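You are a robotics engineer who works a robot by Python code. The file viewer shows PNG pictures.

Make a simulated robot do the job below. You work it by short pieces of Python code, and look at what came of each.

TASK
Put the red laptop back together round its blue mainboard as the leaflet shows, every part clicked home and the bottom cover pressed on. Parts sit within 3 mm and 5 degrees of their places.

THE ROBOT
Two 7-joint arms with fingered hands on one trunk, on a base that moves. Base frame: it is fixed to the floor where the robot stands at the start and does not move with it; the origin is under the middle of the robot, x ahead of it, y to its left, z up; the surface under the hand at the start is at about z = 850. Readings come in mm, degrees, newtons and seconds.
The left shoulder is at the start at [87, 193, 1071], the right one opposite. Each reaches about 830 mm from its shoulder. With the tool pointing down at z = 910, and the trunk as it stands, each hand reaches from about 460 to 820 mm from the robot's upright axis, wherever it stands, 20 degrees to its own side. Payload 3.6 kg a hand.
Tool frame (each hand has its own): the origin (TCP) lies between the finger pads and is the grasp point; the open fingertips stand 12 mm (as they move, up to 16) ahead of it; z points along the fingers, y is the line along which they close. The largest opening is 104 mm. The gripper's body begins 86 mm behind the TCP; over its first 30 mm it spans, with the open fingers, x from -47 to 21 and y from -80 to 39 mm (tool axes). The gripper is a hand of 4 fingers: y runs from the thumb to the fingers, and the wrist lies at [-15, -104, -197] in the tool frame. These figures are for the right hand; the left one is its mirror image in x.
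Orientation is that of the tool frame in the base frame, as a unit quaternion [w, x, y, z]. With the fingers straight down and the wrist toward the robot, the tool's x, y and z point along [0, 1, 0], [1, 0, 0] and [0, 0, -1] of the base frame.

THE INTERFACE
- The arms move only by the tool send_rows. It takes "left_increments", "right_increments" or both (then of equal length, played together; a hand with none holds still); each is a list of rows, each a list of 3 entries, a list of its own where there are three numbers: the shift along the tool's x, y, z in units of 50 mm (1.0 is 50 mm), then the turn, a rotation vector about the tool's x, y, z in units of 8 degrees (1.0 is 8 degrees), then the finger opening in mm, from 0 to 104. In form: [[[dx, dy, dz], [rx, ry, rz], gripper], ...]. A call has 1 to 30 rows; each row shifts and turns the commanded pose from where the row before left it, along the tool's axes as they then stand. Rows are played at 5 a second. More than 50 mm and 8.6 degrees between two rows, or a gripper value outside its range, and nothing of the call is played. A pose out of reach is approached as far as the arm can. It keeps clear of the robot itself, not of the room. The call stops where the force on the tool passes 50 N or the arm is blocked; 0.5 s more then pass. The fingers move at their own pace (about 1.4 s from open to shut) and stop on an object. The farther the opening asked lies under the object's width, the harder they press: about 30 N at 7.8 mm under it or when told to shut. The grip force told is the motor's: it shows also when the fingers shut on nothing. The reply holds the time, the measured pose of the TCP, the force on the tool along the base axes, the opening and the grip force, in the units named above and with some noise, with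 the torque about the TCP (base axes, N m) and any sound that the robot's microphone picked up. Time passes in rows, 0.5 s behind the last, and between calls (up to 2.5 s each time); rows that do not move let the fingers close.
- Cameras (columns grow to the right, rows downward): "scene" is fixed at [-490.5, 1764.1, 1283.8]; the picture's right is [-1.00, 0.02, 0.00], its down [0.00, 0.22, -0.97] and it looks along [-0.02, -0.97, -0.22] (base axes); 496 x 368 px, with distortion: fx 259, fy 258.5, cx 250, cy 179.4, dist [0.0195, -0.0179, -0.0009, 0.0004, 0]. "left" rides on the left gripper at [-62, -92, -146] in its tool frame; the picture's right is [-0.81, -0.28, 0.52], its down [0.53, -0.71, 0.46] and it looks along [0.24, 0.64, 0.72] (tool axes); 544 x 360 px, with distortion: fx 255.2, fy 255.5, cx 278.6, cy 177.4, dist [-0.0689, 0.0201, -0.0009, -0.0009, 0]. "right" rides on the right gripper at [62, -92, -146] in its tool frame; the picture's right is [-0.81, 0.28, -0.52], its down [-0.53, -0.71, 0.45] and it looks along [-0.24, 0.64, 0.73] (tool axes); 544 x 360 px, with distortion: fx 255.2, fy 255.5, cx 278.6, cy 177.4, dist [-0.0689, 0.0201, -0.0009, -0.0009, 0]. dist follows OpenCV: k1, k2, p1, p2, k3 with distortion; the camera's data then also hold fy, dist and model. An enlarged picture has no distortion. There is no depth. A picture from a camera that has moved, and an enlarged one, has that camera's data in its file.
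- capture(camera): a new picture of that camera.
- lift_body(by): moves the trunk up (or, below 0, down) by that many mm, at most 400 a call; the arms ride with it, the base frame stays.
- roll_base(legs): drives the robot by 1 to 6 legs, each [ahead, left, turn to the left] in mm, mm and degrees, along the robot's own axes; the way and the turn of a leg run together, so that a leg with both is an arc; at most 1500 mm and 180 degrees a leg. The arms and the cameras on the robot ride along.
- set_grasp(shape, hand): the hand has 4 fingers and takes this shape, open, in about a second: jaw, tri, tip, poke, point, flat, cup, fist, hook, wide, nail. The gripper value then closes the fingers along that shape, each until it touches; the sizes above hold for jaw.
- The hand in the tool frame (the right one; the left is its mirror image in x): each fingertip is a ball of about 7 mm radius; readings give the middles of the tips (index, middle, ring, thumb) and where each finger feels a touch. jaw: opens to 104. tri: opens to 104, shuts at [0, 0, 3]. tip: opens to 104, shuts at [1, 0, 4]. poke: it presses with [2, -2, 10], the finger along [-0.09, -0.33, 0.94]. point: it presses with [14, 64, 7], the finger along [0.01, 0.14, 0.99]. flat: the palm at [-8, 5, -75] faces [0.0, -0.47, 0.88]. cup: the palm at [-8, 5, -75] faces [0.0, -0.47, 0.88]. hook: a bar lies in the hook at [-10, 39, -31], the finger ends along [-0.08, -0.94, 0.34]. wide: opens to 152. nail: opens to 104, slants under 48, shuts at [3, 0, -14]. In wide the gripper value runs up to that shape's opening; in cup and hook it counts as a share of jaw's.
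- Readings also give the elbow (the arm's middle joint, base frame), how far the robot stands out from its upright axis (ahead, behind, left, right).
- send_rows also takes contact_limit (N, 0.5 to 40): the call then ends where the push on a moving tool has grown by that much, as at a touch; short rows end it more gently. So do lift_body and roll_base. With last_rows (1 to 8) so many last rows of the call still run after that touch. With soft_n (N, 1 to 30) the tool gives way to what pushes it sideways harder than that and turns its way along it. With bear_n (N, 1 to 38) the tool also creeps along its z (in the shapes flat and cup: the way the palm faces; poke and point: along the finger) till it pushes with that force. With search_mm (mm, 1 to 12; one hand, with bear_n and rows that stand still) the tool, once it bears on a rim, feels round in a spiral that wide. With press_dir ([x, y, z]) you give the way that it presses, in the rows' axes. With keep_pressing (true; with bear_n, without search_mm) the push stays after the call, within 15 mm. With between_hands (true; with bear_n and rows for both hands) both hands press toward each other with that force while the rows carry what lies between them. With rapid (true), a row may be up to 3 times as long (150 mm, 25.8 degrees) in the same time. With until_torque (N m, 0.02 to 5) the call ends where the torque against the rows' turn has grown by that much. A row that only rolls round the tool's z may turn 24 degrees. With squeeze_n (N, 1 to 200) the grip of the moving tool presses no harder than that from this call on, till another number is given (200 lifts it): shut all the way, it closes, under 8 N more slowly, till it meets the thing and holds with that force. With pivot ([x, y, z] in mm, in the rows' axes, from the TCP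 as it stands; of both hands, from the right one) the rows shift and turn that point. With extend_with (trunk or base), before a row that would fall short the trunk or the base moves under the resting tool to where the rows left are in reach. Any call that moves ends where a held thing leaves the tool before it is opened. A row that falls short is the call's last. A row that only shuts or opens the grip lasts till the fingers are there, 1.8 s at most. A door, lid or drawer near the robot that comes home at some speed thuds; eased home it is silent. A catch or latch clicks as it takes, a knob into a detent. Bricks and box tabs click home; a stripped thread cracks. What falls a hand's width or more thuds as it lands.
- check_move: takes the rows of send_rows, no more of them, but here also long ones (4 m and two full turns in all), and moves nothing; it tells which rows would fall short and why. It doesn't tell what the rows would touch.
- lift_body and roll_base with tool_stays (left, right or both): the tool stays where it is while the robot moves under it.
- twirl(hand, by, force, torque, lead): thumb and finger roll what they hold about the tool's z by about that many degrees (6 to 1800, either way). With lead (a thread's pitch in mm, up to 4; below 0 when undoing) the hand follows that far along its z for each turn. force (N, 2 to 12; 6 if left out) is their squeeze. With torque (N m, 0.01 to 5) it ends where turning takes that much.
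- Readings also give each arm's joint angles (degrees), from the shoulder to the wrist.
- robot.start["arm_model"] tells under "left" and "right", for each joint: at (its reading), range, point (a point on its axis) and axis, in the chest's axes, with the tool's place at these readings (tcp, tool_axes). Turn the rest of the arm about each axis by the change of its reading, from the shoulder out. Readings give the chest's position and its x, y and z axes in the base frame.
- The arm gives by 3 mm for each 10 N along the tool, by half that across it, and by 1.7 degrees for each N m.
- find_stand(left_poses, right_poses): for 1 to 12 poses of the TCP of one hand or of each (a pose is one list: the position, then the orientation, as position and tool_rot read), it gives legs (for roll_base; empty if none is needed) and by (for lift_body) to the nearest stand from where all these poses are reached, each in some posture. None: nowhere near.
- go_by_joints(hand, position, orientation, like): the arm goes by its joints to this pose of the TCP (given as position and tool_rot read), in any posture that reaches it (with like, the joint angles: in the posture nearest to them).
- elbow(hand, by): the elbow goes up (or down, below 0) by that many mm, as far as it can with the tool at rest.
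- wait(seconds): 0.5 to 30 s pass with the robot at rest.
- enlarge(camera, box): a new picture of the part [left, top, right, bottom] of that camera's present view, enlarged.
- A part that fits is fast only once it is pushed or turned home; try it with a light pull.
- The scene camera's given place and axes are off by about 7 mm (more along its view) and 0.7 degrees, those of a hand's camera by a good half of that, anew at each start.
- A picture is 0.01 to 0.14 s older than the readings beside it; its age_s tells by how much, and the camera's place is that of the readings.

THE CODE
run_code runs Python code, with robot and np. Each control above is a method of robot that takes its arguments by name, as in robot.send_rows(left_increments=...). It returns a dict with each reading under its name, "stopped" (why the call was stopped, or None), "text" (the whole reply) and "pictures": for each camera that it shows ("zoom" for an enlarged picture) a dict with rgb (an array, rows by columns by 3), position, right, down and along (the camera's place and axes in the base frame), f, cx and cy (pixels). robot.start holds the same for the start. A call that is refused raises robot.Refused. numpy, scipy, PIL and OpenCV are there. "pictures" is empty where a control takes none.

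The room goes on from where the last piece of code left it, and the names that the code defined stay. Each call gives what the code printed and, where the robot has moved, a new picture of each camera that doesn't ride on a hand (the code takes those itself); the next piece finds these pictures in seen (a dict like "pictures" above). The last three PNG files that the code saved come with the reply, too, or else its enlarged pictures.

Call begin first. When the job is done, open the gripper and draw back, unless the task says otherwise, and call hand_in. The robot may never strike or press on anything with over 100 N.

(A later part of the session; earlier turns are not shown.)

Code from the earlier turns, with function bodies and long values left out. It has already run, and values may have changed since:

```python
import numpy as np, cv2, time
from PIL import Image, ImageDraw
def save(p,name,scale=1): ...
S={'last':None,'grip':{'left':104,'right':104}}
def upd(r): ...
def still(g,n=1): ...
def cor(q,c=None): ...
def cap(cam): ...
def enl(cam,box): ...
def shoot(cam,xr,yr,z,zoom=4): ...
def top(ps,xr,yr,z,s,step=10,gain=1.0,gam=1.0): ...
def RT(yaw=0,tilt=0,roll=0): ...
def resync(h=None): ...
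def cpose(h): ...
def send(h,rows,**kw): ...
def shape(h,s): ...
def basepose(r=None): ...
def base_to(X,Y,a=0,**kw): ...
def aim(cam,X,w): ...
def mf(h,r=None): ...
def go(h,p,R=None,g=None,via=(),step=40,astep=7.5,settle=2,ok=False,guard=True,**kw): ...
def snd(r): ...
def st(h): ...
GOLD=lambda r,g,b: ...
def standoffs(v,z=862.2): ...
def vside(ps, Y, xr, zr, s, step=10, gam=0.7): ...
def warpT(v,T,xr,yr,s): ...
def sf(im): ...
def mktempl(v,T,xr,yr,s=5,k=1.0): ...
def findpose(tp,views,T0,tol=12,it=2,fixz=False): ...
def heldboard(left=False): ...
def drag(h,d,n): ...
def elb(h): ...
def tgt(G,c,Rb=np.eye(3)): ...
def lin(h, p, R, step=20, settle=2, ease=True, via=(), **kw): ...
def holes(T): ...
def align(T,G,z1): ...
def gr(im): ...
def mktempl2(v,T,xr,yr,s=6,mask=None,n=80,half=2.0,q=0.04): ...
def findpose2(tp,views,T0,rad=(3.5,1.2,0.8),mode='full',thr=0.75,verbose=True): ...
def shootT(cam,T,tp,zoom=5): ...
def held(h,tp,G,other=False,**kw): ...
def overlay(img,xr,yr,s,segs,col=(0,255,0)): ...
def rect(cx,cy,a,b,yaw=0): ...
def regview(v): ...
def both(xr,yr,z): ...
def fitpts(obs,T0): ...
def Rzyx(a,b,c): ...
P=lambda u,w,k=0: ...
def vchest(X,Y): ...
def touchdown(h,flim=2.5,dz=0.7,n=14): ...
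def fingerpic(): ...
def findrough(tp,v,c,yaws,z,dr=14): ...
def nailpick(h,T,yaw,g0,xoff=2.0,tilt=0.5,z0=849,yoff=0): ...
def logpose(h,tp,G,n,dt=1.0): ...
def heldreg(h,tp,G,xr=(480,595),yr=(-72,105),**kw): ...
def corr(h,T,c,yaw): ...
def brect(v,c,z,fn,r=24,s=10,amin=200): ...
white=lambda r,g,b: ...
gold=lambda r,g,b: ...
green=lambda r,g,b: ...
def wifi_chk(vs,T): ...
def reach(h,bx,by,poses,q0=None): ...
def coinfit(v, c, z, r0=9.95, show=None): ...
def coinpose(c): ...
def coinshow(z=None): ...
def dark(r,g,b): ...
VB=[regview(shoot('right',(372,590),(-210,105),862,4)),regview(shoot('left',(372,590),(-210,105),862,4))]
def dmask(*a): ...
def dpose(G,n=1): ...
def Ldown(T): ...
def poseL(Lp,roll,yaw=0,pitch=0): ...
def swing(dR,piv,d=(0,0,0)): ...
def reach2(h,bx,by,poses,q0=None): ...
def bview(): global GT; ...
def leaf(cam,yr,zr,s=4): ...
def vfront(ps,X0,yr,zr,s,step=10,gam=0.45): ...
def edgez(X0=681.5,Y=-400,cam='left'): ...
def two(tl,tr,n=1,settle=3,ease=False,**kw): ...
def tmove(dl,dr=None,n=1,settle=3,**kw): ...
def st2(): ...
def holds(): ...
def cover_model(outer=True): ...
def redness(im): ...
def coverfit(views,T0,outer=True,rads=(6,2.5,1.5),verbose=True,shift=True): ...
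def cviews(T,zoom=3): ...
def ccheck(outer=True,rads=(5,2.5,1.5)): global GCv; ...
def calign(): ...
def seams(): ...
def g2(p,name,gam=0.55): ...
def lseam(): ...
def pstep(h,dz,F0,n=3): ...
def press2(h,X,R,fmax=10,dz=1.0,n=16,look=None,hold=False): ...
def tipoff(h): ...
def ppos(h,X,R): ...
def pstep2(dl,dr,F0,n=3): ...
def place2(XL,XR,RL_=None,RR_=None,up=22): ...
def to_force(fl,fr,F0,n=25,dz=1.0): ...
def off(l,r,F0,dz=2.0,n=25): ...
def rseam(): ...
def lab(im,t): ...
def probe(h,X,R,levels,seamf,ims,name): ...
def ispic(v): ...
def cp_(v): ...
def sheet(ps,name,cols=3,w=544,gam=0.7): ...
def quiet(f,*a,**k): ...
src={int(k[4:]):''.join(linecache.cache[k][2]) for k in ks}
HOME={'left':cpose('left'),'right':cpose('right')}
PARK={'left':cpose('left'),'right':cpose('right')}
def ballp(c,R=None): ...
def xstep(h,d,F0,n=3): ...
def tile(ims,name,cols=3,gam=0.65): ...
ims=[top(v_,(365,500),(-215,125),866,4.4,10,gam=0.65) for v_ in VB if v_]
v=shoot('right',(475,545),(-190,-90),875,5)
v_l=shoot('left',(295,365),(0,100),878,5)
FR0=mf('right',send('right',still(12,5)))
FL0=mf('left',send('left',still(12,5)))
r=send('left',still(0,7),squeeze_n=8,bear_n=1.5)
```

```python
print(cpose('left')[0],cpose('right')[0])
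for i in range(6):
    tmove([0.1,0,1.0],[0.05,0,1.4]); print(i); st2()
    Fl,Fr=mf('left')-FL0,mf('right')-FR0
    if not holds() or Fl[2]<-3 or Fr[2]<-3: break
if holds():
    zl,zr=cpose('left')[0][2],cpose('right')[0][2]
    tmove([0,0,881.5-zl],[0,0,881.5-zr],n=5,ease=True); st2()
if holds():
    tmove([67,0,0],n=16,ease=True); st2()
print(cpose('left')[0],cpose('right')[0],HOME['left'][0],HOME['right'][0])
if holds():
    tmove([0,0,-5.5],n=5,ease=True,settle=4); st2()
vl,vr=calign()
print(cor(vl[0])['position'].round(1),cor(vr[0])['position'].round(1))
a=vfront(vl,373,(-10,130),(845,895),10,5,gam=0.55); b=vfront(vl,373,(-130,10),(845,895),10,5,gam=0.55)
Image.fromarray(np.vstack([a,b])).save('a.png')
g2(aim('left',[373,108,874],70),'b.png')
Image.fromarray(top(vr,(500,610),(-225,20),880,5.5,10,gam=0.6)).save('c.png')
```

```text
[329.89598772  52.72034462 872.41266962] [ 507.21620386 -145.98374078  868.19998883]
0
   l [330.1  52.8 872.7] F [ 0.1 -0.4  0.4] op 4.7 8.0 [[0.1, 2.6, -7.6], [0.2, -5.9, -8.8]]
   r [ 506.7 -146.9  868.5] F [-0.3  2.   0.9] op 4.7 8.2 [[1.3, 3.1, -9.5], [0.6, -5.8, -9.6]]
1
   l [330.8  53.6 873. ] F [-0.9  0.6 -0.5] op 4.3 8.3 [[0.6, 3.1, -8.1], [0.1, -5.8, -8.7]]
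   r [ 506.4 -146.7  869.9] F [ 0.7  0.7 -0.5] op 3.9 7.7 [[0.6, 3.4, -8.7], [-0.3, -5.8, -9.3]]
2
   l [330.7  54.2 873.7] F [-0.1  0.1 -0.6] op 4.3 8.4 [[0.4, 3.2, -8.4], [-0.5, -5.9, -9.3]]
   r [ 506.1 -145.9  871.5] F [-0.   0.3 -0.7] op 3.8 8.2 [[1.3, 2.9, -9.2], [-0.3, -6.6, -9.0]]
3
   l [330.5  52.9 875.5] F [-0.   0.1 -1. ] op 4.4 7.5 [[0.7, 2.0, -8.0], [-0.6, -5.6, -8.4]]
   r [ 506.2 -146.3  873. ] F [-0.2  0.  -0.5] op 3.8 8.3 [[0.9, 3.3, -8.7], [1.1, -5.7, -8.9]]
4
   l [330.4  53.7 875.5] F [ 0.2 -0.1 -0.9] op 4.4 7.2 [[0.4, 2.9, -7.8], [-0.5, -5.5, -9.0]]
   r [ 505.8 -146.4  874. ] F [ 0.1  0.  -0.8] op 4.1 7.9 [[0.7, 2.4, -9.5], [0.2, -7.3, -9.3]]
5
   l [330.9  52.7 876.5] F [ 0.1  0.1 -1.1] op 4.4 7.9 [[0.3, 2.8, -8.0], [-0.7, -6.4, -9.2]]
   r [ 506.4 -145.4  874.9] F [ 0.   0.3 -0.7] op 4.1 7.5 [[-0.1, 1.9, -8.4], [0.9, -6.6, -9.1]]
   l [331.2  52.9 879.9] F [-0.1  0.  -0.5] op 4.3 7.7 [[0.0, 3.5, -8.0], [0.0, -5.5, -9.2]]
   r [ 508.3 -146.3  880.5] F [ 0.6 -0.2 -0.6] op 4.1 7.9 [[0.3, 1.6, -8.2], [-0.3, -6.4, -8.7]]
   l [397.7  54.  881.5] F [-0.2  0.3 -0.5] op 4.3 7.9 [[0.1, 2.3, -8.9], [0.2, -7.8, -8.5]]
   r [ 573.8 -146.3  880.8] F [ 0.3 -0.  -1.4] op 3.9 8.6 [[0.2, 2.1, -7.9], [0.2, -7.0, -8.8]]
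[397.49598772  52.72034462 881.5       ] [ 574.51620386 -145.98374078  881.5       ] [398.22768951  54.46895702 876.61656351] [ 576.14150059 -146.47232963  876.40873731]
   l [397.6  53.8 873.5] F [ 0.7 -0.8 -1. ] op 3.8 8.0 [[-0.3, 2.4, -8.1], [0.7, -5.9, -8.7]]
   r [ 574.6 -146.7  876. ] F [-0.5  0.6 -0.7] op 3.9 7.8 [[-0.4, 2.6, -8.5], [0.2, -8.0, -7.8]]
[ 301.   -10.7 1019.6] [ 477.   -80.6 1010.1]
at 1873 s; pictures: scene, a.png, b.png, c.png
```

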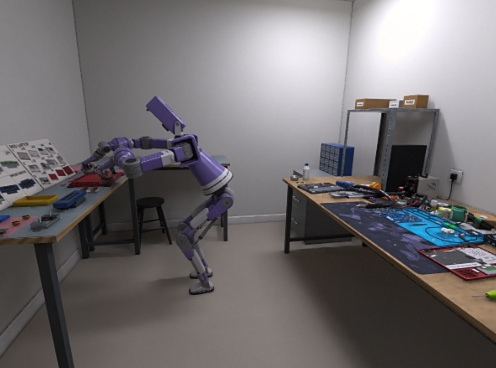

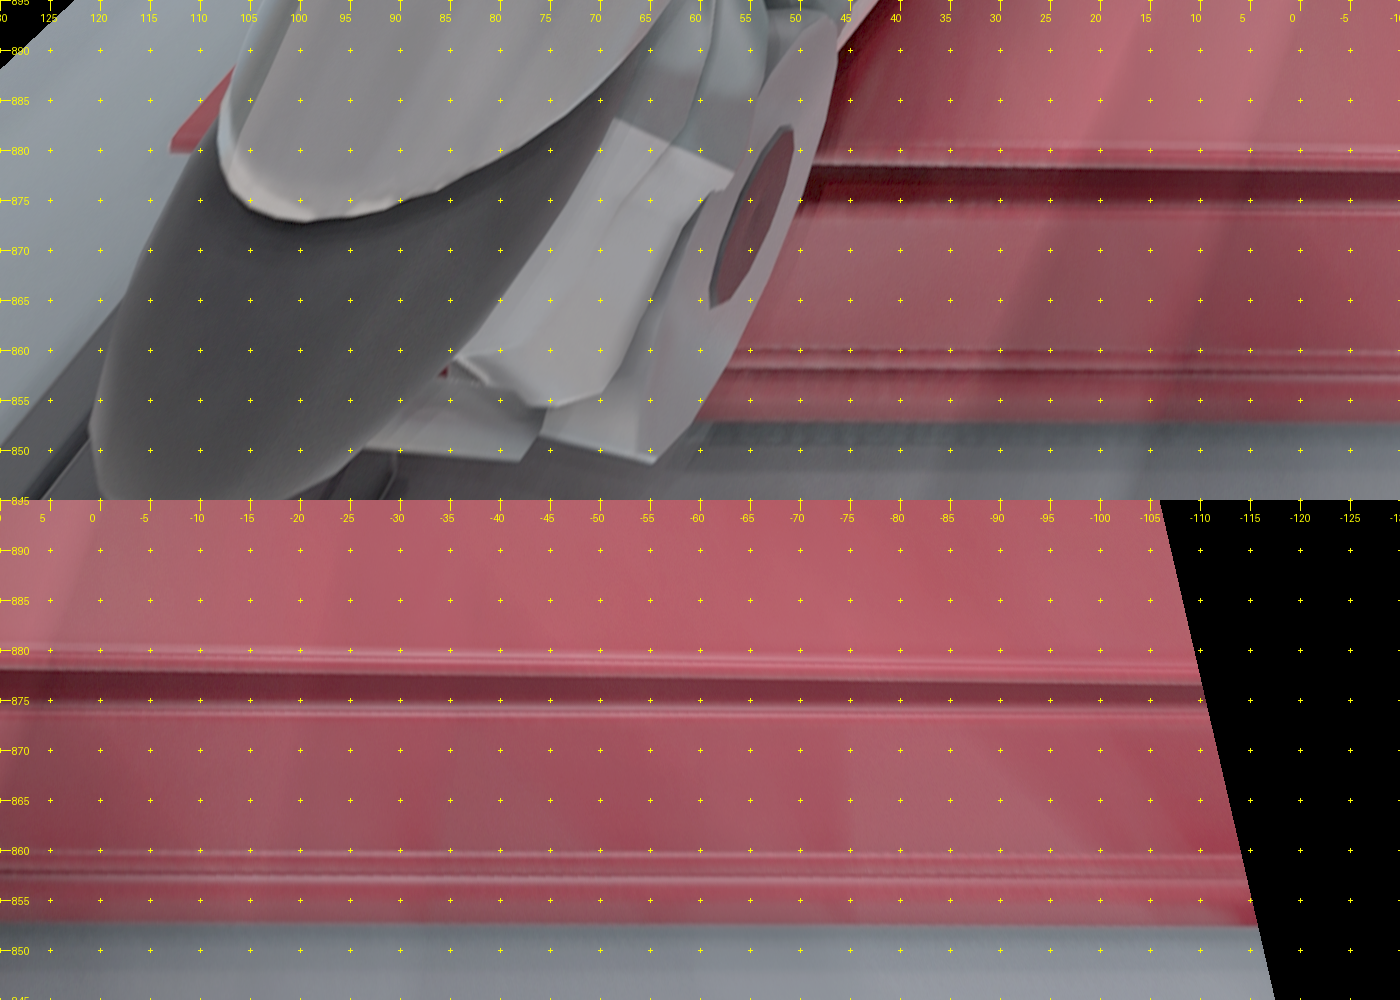

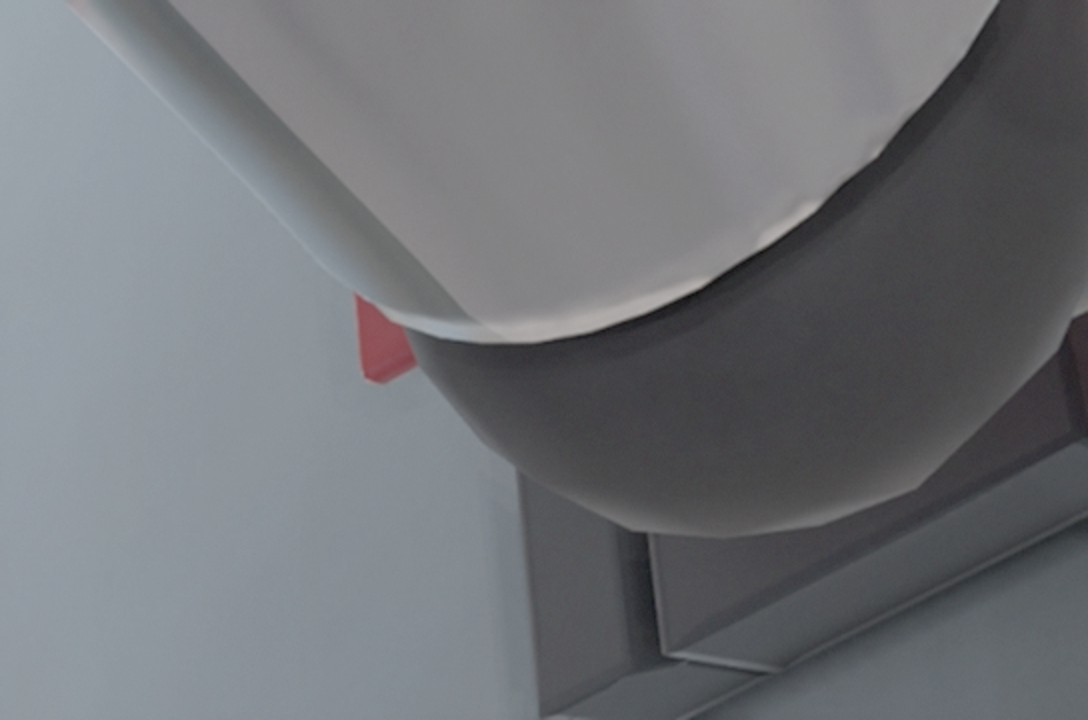

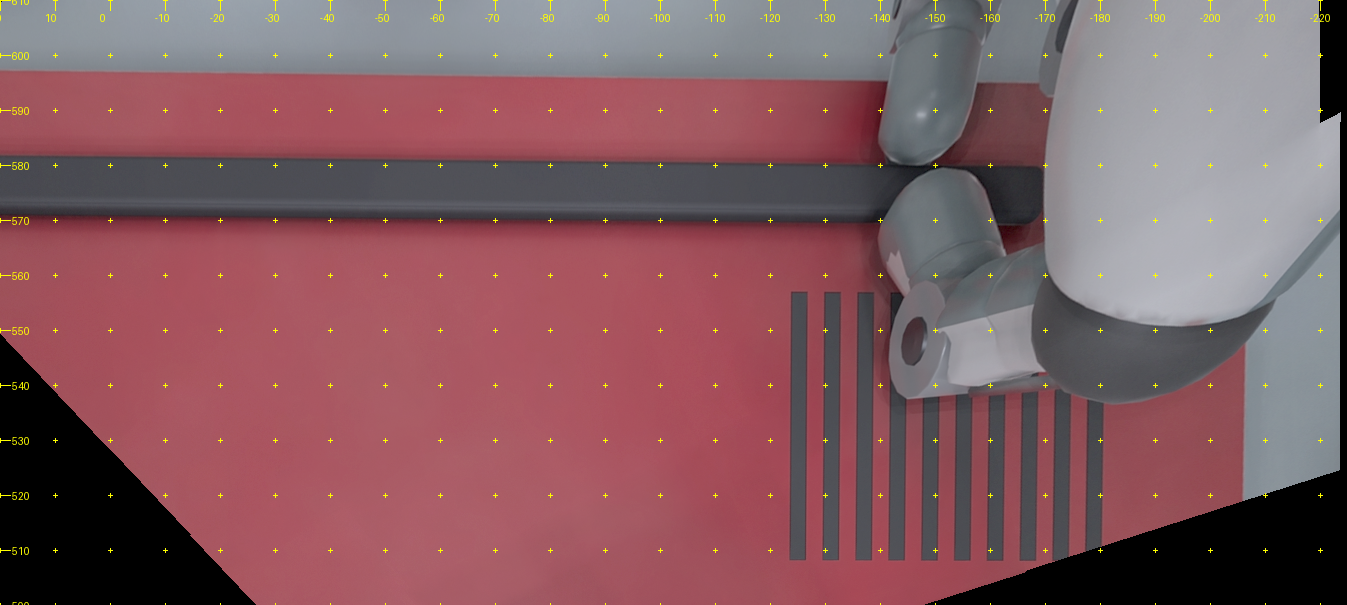

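```python
tmove([-0.2,1.2,0],[-0.2,1.1,-0.7]); st2()
for i in range(9):
    Fl,Fr=mf('left')-FL0,mf('right')-FR0
    dl=-0.8 if Fl[2]<0.2 else 0; dr=-0.8 if Fr[2]<0.2 else 0
    if (dl==0 and dr==0) or not holds() or max(np.linalg.norm(Fl[:2]),np.linalg.norm(Fr[:2]))>3: break
    tmove([0,0,dl],[0,0,dr]); print(i,cpose('left')[0].round(1),cpose('right')[0].round(1)); st2()
vl,vr=calign()
a=vfront(vl,373.5,(-10,130),(845,895),10,5,gam=0.55); b=vfront(vl,373.5,(-130,10),(845,895),10,5,gam=0.55)
Image.fromarray(np.vstack([a,b])).save('a.png')
Image.fromarray(top(vr,(500,610),(-225,20),875,5.5,10,gam=0.6)).save('c.png')
save(enl('scene',[55,165,135,200]),'b.png',2)
```

```text
l [397.3  55.6 873. ] F [ 0.3 -0.2 -0.6] op 3.8 7.8 [[0.1, 2.7, -8.3], [1.0, -6.3, -7.9]]
   r [ 573.3 -144.3  874.4] F [-0.1  0.1 -0.6] op 3.9 8.0 [[0.2, 1.8, -8.0], [0.1, -6.9, -8.6]]
0 [397.3  53.9 875.2] [ 574.3 -144.9  874.5]
   l [397.4  55.4 872.6] F [ 1.  -1.2 -0.9] op 3.8 8.0 [[-0.5, 2.9, -8.1], [1.3, -6.4, -8.2]]
   r [ 574.6 -144.1  874.1] F [-0.5  1.1 -0.5] op 3.9 8.1 [[-0.3, 1.6, -8.3], [-0.5, -6.1, -9.0]]
1 [397.3  53.9 874.4] [ 574.3 -144.9  873.7]
   l [398.5  55.  872.8] F [ 1.  -0.8 -0.6] op 3.8 8.1 [[-0.1, 3.1, -7.4], [0.7, -6.2, -8.3]]
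   r [ 574.7 -145.4  872.8] F [-0.4  0.7 -0.6] op 3.9 8.2 [[-0.2, 1.7, -8.3], [-0.3, -6.4, -9.5]]
2 [397.3  53.9 873.6] [ 574.3 -144.9  872.9]
   l [396.8  54.8 872.6] F [ 0.5 -0.2 -0.9] op 3.8 8.0 [[-0.2, 2.1, -8.0], [1.0, -6.1, -7.4]]
   r [ 574.8 -145.5  872.5] F [-0.2  0.4 -1.1] op 3.9 8.2 [[-0.3, 2.0, -7.9], [0.1, -6.7, -8.7]]
3 [397.3  53.9 872.8] [ 574.3 -144.9  872.1]
   l [396.9  54.7 872.3] F [ 0.6 -0.7 -0.6] op 3.6 8.5 [[0.0, 3.2, -8.2], [1.0, -6.2, -8.3]]
   r [ 574.1 -143.5  870.4] F [-0.6  0.5 -1.1] op 3.9 8.3 [[0.2, 2.2, -7.6], [-0.5, -6.2, -7.9]]
4 [397.3  53.9 872. ] [ 574.3 -144.9  871.3]
   l [397.5  54.  870.6] F [ 0.1 -0.4 -0.4] op 3.6 7.6 [[0.1, 2.2, -8.0], [0.7, -5.9, -8.1]]
   r [ 574.2 -143.5  870. ] F [ 0.4  0.2 -0.7] op 3.9 7.5 [[0.1, 2.4, -7.8], [0.2, -5.2, -7.5]]
5 [397.3  53.9 871.2] [ 574.3 -144.9  870.5]
   l [397.4  54.1 870.7] F [ 0.2  0.1 -0.6] op 3.6 7.7 [[0.3, 2.8, -8.2], [1.3, -6.7, -8.0]]
   r [ 573.6 -145.   870. ] F [-0.3  0.3 -0.2] op 3.9 8.5 [[0.1, 2.6, -8.0], [-0.6, -6.4, -8.5]]
6 [397.3  53.9 870.4] [ 574.3 -144.9  869.7]
   l [397.5  54.6 870.9] F [ 0.4 -0.7  0.2] op 3.6 8.1 [[-0.1, 2.6, -8.5], [1.2, -5.8, -7.8]]
   r [ 573.5 -145.4  869.6] F [-0.2 -0.3 -0.3] op 3.9 8.0 [[0.2, 2.9, -7.6], [0.0, -6.0, -7.8]]
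['heard: snap']
7 [397.3  53.9 869.6] [ 574.3 -144.9  868.9]
   l [397.3  54.4 870.9] F [-0.2 -2.8  2.1] op 3.9 7.8 [[0.9, 3.0, -8.4], [0.9, -6.2, -7.8]]
   r [ 573.1 -147.2  870. ] F [-0.2  0.3  1.9] op 4.2 7.6 [[-0.3, 3.6, -7.6], [0.6, -5.7, -8.8]]
at 1881 s; pictures: scene, a.png, c.png, b.png
```

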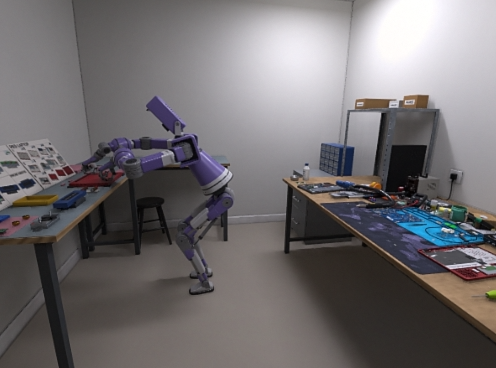

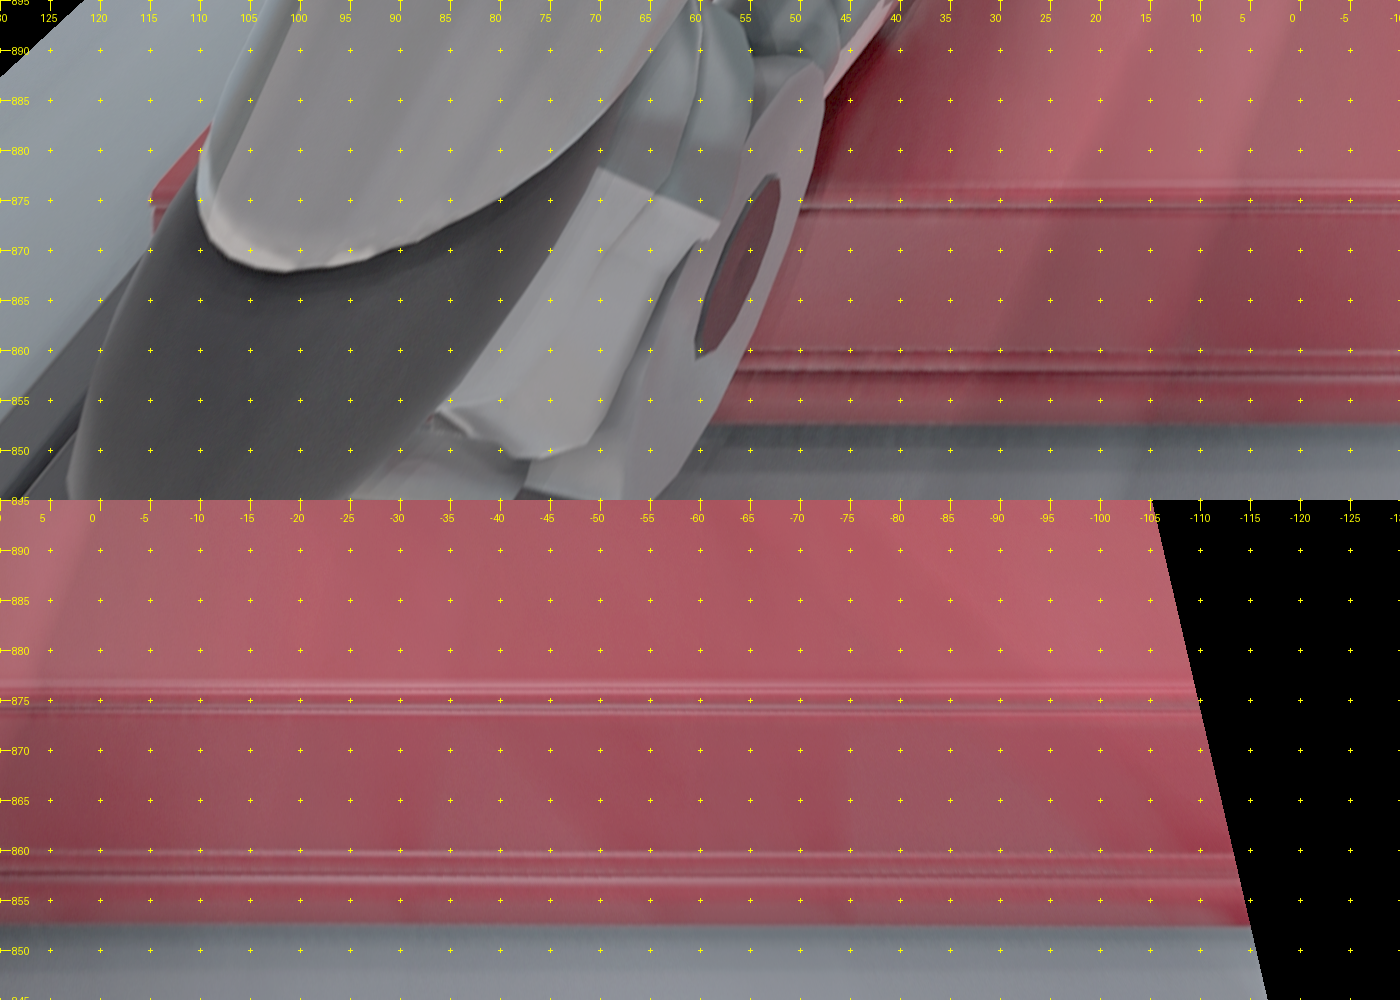

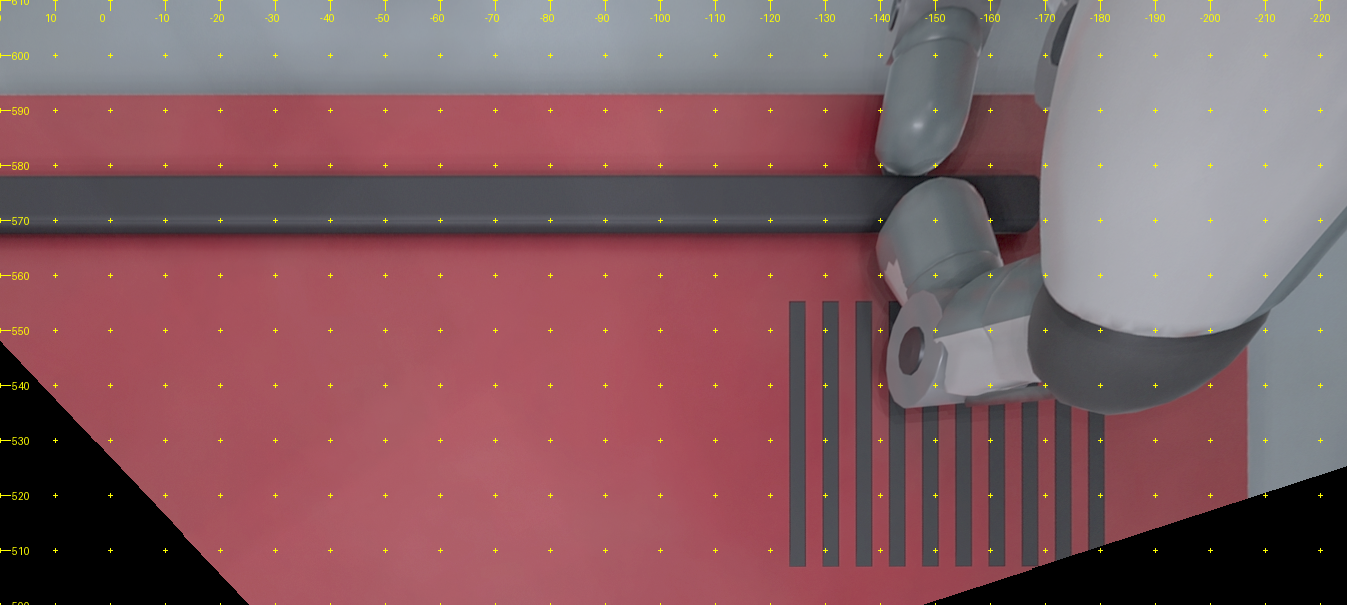

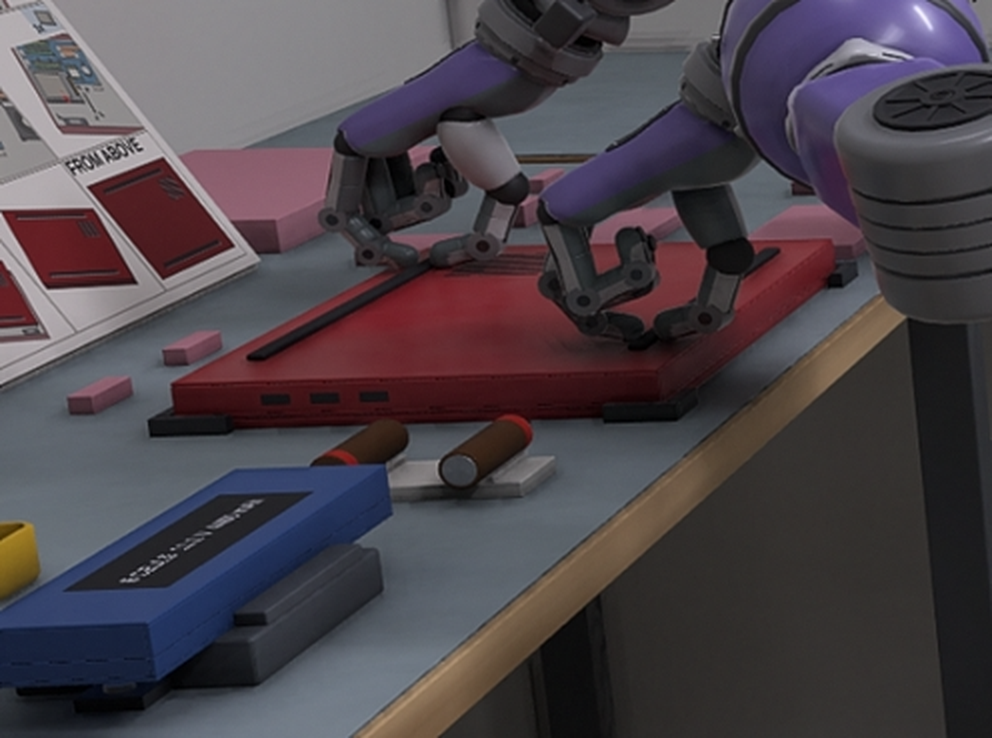

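```python
tmove([0,-0.4,-0.8],[0,0,-0.8]); st2()
tmove([0,0,-0.6],[0,0,-0.6]); st2()
print('ease and pull')
for i in range(8):
    Fl,Fr=mf('left')-FL0,mf('right')-FR0
    dl=0.6 if Fl[2]>-1.6 else 0; dr=0.6 if Fr[2]>-1.6 else 0
    if (dl==0 and dr==0) or not holds(): break
    r=tmove([0,0,dl],[0,0,dr]); print(i,cpose('left')[0].round(1),cpose('right')[0].round(1)); st2()
    if any('pop' in l for l in snd(r)): break
r=upd(robot.wait(seconds=1)); print(snd(r)); st2()
vl,vr=calign()
b=vfront(vl,373.5,(-110,50),(860,885),9,5,gam=0.55)
Image.fromarray(b).save('a.png')
```

```text
l [397.3  54.5 870.8] F [ 0.2 -2.9  3.1] op 3.8 7.7 [[-0.4, 2.8, -7.3], [0.5, -6.3, -8.1]]
   r [ 573.1 -147.2  870. ] F [-0.5  0.   2.1] op 4.2 8.1 [[-0.5, 3.0, -7.7], [0.0, -6.0, -8.0]]
   l [397.3  54.5 870.8] F [ 0.2 -2.5  3.4] op 3.8 7.8 [[0.0, 2.7, -7.3], [0.9, -5.4, -7.7]]
   r [ 572.9 -147.2  869.8] F [ 0.4 -0.2  3.4] op 4.5 8.5 [[1.1, 3.0, -8.8], [0.2, -5.9, -7.8]]
ease and pull
0 [397.3  53.5 868.8] [ 574.3 -144.9  868.1]
   l [397.3  54.5 870.8] F [ 0.2 -2.5  3.4] op 3.8 8.5 [[0.5, 3.0, -7.9], [0.7, -6.6, -8.1]]
   r [ 572.9 -147.2  869.8] F [-0.   0.   3.6] op 4.5 8.0 [[0.1, 2.6, -8.6], [0.1, -6.1, -8.4]]
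1 [397.3  53.5 869.4] [ 574.3 -144.9  868.7]
   l [397.3  54.4 870.8] F [ 0.4 -0.6  2.6] op 3.8 7.7 [[0.0, 2.6, -8.7], [1.1, -4.9, -7.8]]
   r [ 572.9 -147.2  869.9] F [1.  0.  2.4] op 4.5 7.9 [[-0.2, 3.5, -8.6], [0.6, -6.1, -8.9]]
2 [397.3  53.5 870. ] [ 574.3 -144.9  869.3]
   l [397.3  54.4 870.8] F [ 1.5 -0.4  3.2] op 3.8 7.7 [[0.1, 3.5, -7.6], [1.3, -6.8, -7.8]]
   r [ 573.  -147.2  869.9] F [-0.9 -0.9  1.5] op 4.5 7.2 [[0.3, 2.6, -8.5], [0.4, -5.8, -7.6]]
3 [397.3  53.5 870.6] [ 574.3 -144.9  869.9]
   l [397.3  54.4 870.9] F [ 0.3 -0.1  1.1] op 3.8 8.2 [[0.2, 3.4, -8.0], [1.5, -6.6, -7.8]]
   r [ 573.  -147.1  870. ] F [-0.7 -0.2  0.4] op 4.4 8.8 [[-0.3, 3.4, -8.5], [-0.5, -5.2, -7.6]]
4 [397.3  53.5 871.2] [ 574.3 -144.9  870.5]
   l [397.3  54.4 871.2] F [-0.   0.1 -2. ] op 3.4 8.1 [[0.2, 3.2, -8.1], [1.7, -5.3, -8.3]]
   r [ 573.1 -146.9  870.1] F [-1.4 -2.  -1.3] op 4.2 7.8 [[-0.5, 3.2, -8.5], [-1.7, -6.9, -8.0]]
5 [397.3  53.5 871.2] [ 574.3 -144.9  871.1]
   l [397.4  54.4 871.2] F [-0.5  0.  -2.2] op 3.2 7.8 [[-0.3, 2.5, -8.5], [1.0, -6.0, -8.4]]
   r [ 573.1 -147.   870.2] F [-0.7 -1.  -2. ] op 4.2 8.2 [[-0.1, 3.3, -8.1], [-0.7, -5.3, -7.5]]
[]
   l [397.4  54.3 871.3] F [ 0.2  0.1 -1.7] op 3.4 8.0 [[-0.4, 3.1, -8.6], [0.9, -6.2, -7.6]]
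   r [ 573.1 -147.   870.2] F [-1.4 -0.5 -2.2] op 4.2 7.6 [[-0.1, 2.8, -8.2], [-0.8, -6.4, -8.4]]
at 1890 s; pictures: scene, a.png
```

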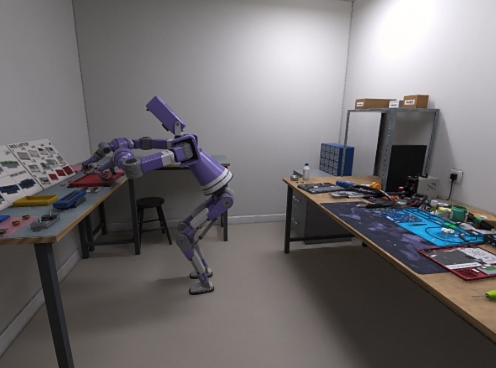

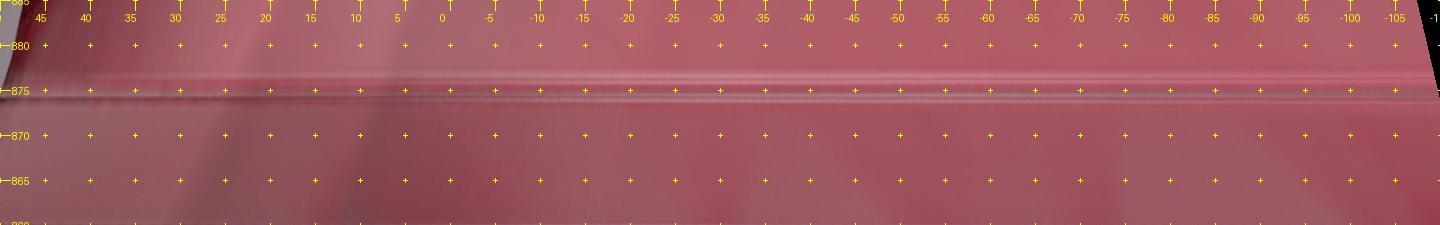

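```python
tmove([0,0,-0.5],[0,0,-0.9]); st2()
S['grip']['left']=S['grip']['right']=13
r=tmove([0,0,0],n=1,settle=5,squeeze_n=200); st2()
r=tmove([0,0,8],n=3,settle=1); r=tmove([0,0,50],n=4,settle=1); st2()
go('right',[480,-250,965],RT(30,10),step=30)
go('left',[400,200,970],RT(-45,12),step=30)
r=base_to(-66,-45); print(basepose(),r['stopped'],snd(r))
go('left',[560,205,945],RT(-65,25),step=30); go('right',[560,-300,945],RT(65,25),step=30)
seams()
g2(aim('right',[588,-205,872],60),'b.png'); g2(aim('left',[588,114,872],60),'c.png')
```

```text
l [397.4  54.3 871.2] F [ 0.  -0.1 -0.4] op 3.4 7.5 [[0.6, 2.3, -8.0], [0.8, -7.1, -7.6]]
   r [ 573.  -147.   870.2] F [-1.2 -0.2 -1.2] op 4.2 7.9 [[-0.1, 2.9, -8.3], [-0.8, -6.1, -7.7]]
   l [397.4  54.3 871.3] F [0.  0.2 0.1] op 14.0 0.0 None
   r [ 573.1 -147.   870.2] F [-0.1  0.1 -0.1] op 13.0 0.1 None
   l [397.9  54.2 926.4] F [-0.3  0.6  0.1] op 14.0 0.1 None
   r [ 572.9 -144.8  927.4] F [ 0.6 -0.7  0.8] op 13.0 0.0 None
[] (array([-69.33614026, -45.9691163 ]), 0.5999999999999996)
(array([-69.33614026, -45.9691163 ]), 0.5999999999999996) None []
[ 439.4  308.8 1043.1] [ 439.4 -398.1 1031.6]
at 1904 s; pictures: scene, a.png, b.png, c.png
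```

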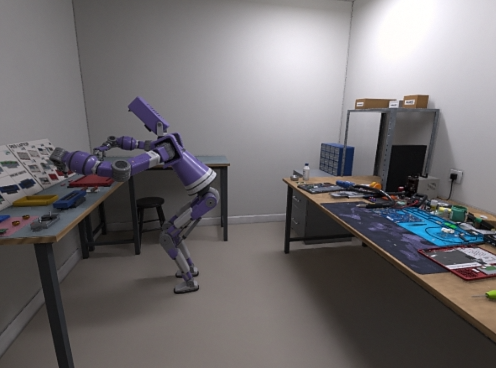

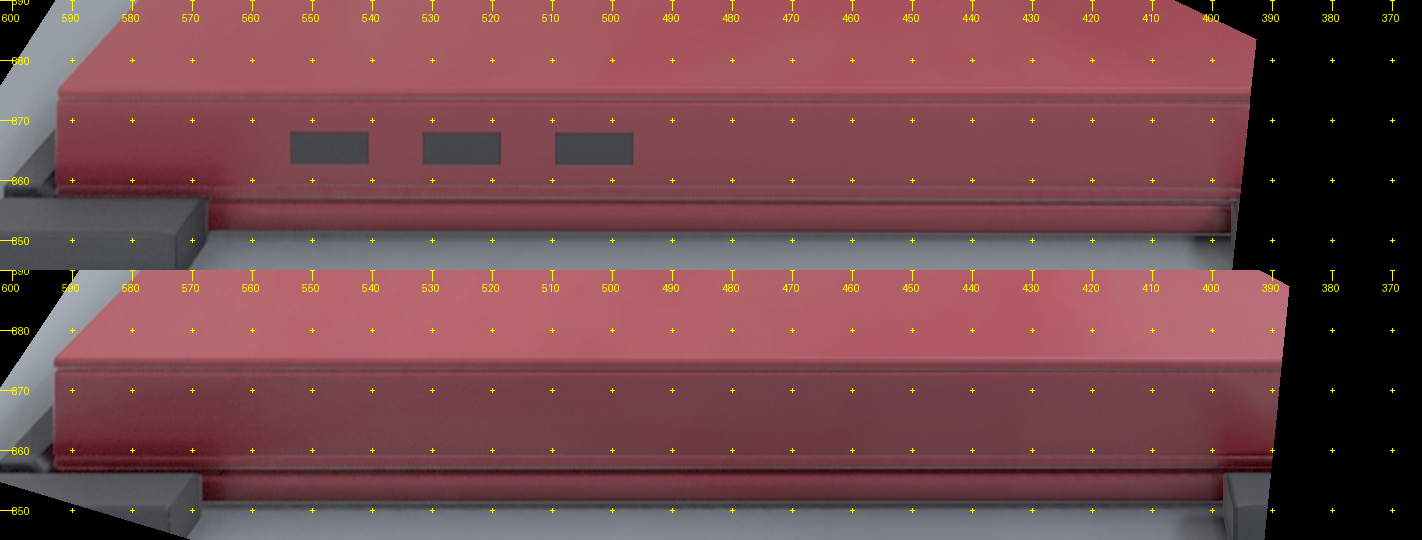

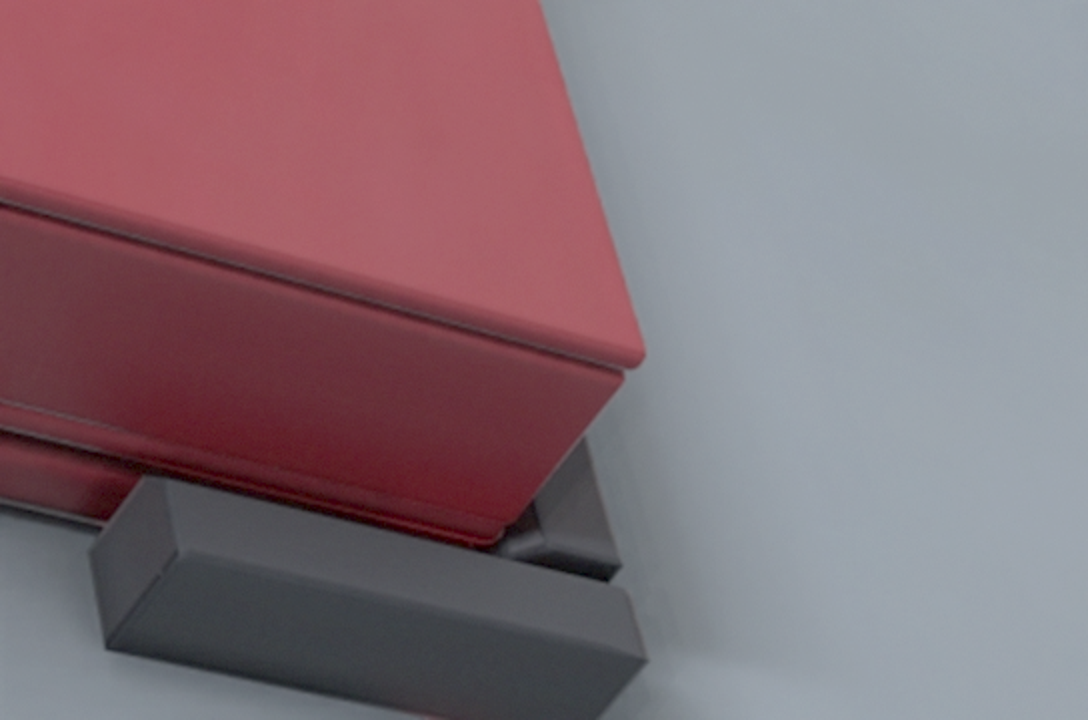

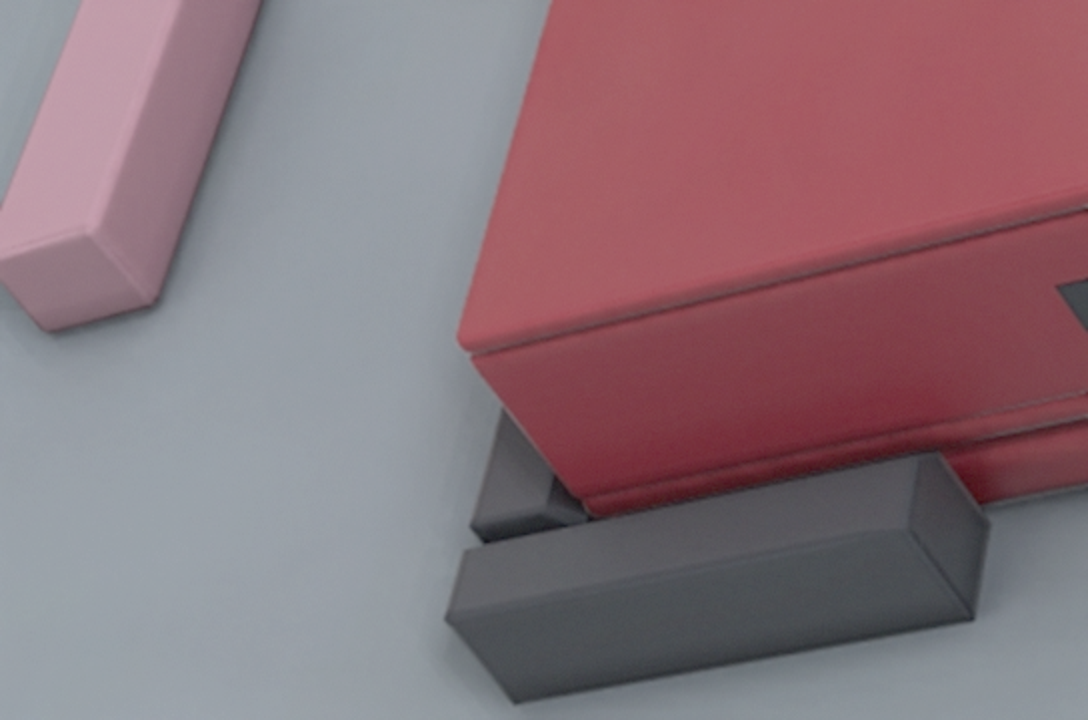

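```python
shape('right','poke'); upd(robot.wait(seconds=1)); cR=tipoff('right')
go('right',[560,-220,950],RT(40,10),step=30)
ims=[lab(lseam(),'rest')]
quiet(probe,'right',[582,-185,874.5],RT(30,5),[10],lseam,ims,'far-right')
quiet(probe,'right',[483.5,-46,874.5],RT(25,5),[12],lseam,ims,'centre')
r=upd(robot.wait(seconds=2)); print(snd(r))
go('right',[540,-220,955],RT(45,15),step=30); go('right',[560,-300,945],RT(65,25),step=30)
Image.fromarray(np.vstack(ims)).save('c.png')
seams(); g2(aim('right',[588,-205,872],60),'b.png')
```

```text
[] 0.0 [[2.2, 4.1, 4.3], [-8.8, -3.0, -44.8], [-25.1, -7.2, -52.3], [11.8, -1.0, -37.0]]
[]
[ 439.5  309.  1043.2] [ 440.5 -398.8 1032.5]
at 1955 s; pictures: scene, c.png, a.png, b.png
```

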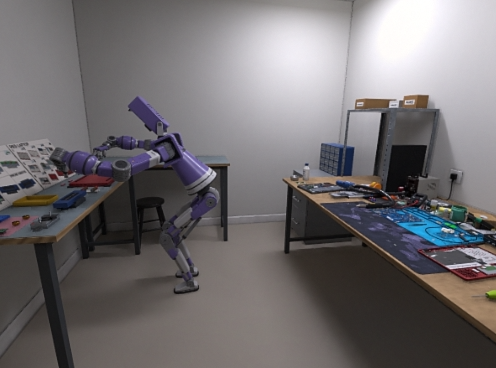

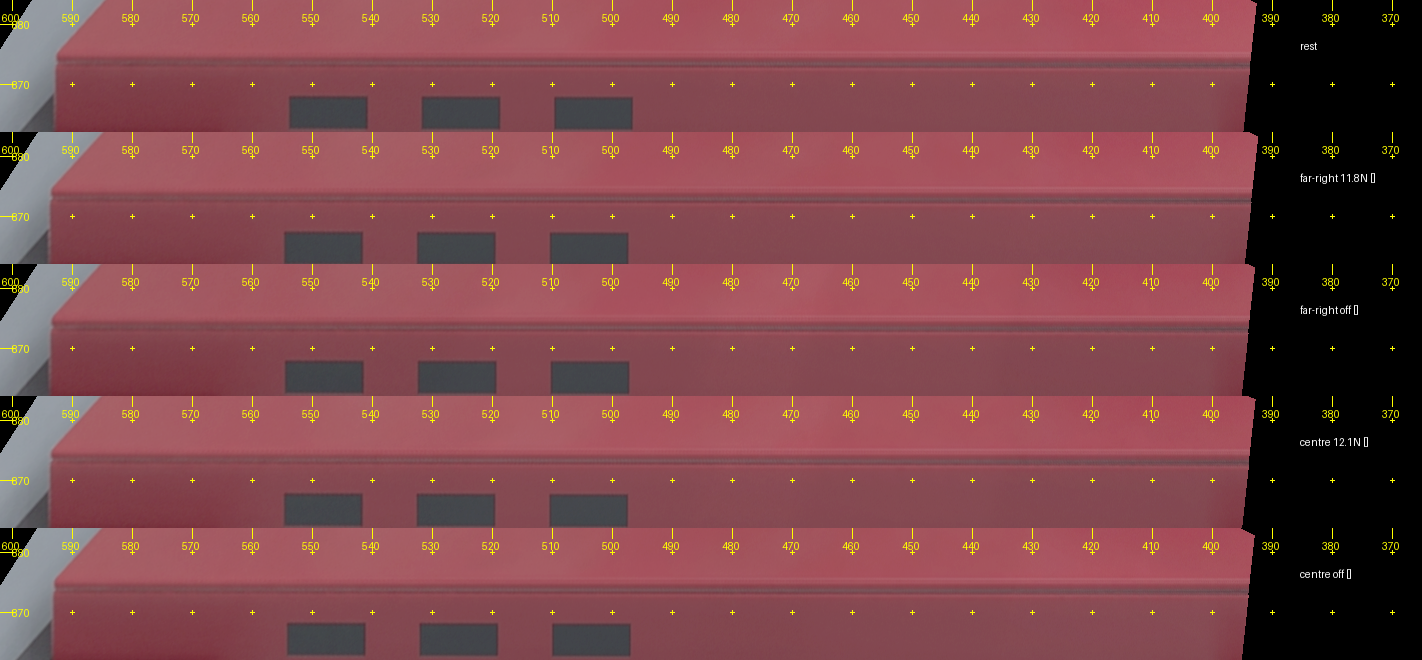

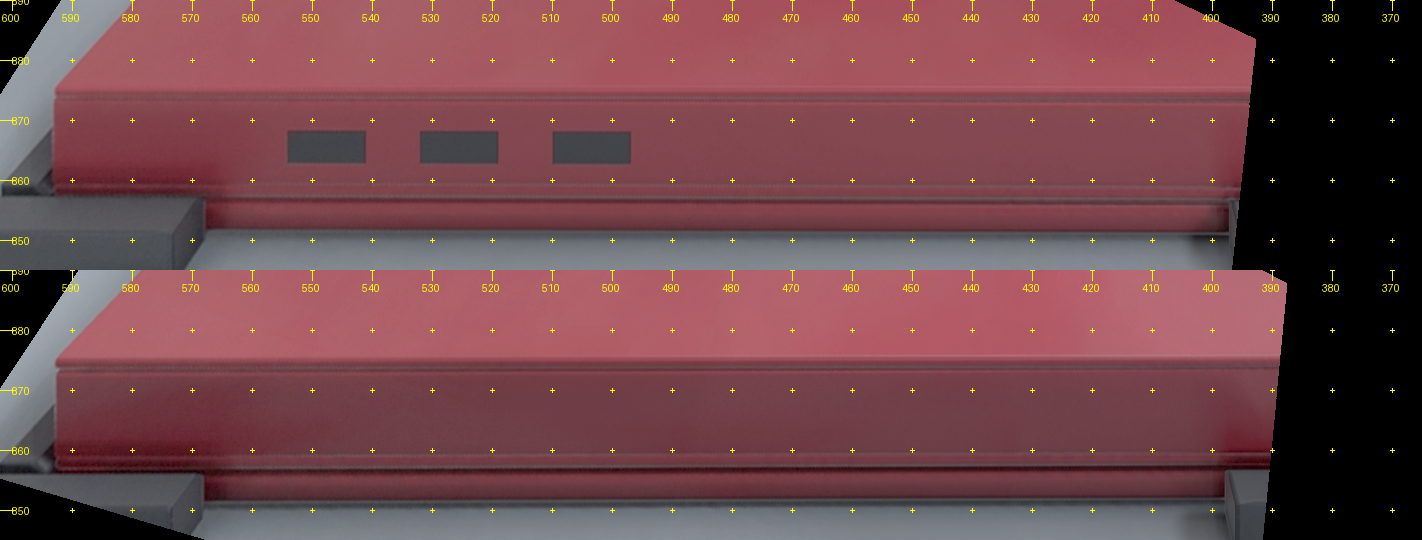

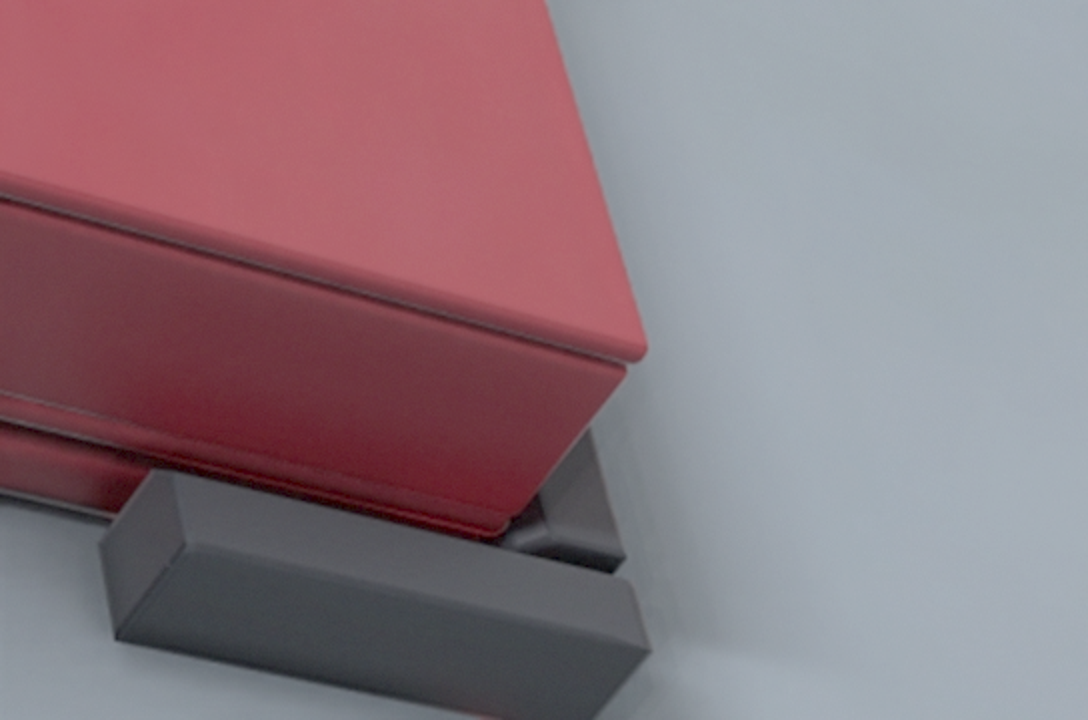

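```python
go('left',[480,200,1050],RT(-20,10),step=35); go('right',[480,-290,1050],RT(20,10),step=35)
shape('left','jaw'); shape('right','jaw')
send('left',still(104,4)); send('right',still(104,4))
r=base_to(-200,-45); print(basepose(),r['stopped'],snd(r))
r=upd(robot.wait(seconds=3)); print(snd(r)); st('left'); st('right')
g2(cap('left'),'b.png',0.8); g2(cap('right'),'c.png',0.8); save(enl('scene',[0,130,160,250]),'a.png',2)
```

```text
[] 93.5 [[-4.0, 57.3, 2.9], [10.8, 56.2, 4.0], [27.3, 51.2, 2.3], [-0.8, -57.2, 2.6]]
[] 96.9 [[6.4, 54.9, 3.8], [-11.6, 54.7, 4.5], [-26.9, 51.3, 1.3], [0.9, -57.4, 2.6]]
[] (array([-192.98338103,  -43.28399989]), 0.6999999999999993)
(array([-192.98338103,  -43.28399989]), 0.6999999999999993) None []
[]
left p [ 349.2  207.6 1049.1] ytr [-20.2  10.3   0.2] open 104.0 gf 0.1 F [-0.2 -0.   0. ] q [118, 66, -51, 111, 80, -78, 23] 
right p [ 351.3 -280.9 1049.9] ytr [20.1 10.1 -0. ] open 101.1 gf 0.1 F [ 0.2 -0.1  0.1] q [141, 70, -80, 112, 86, -69, 26]
at 1968 s; pictures: scene, b.png, c.png, a.png
```

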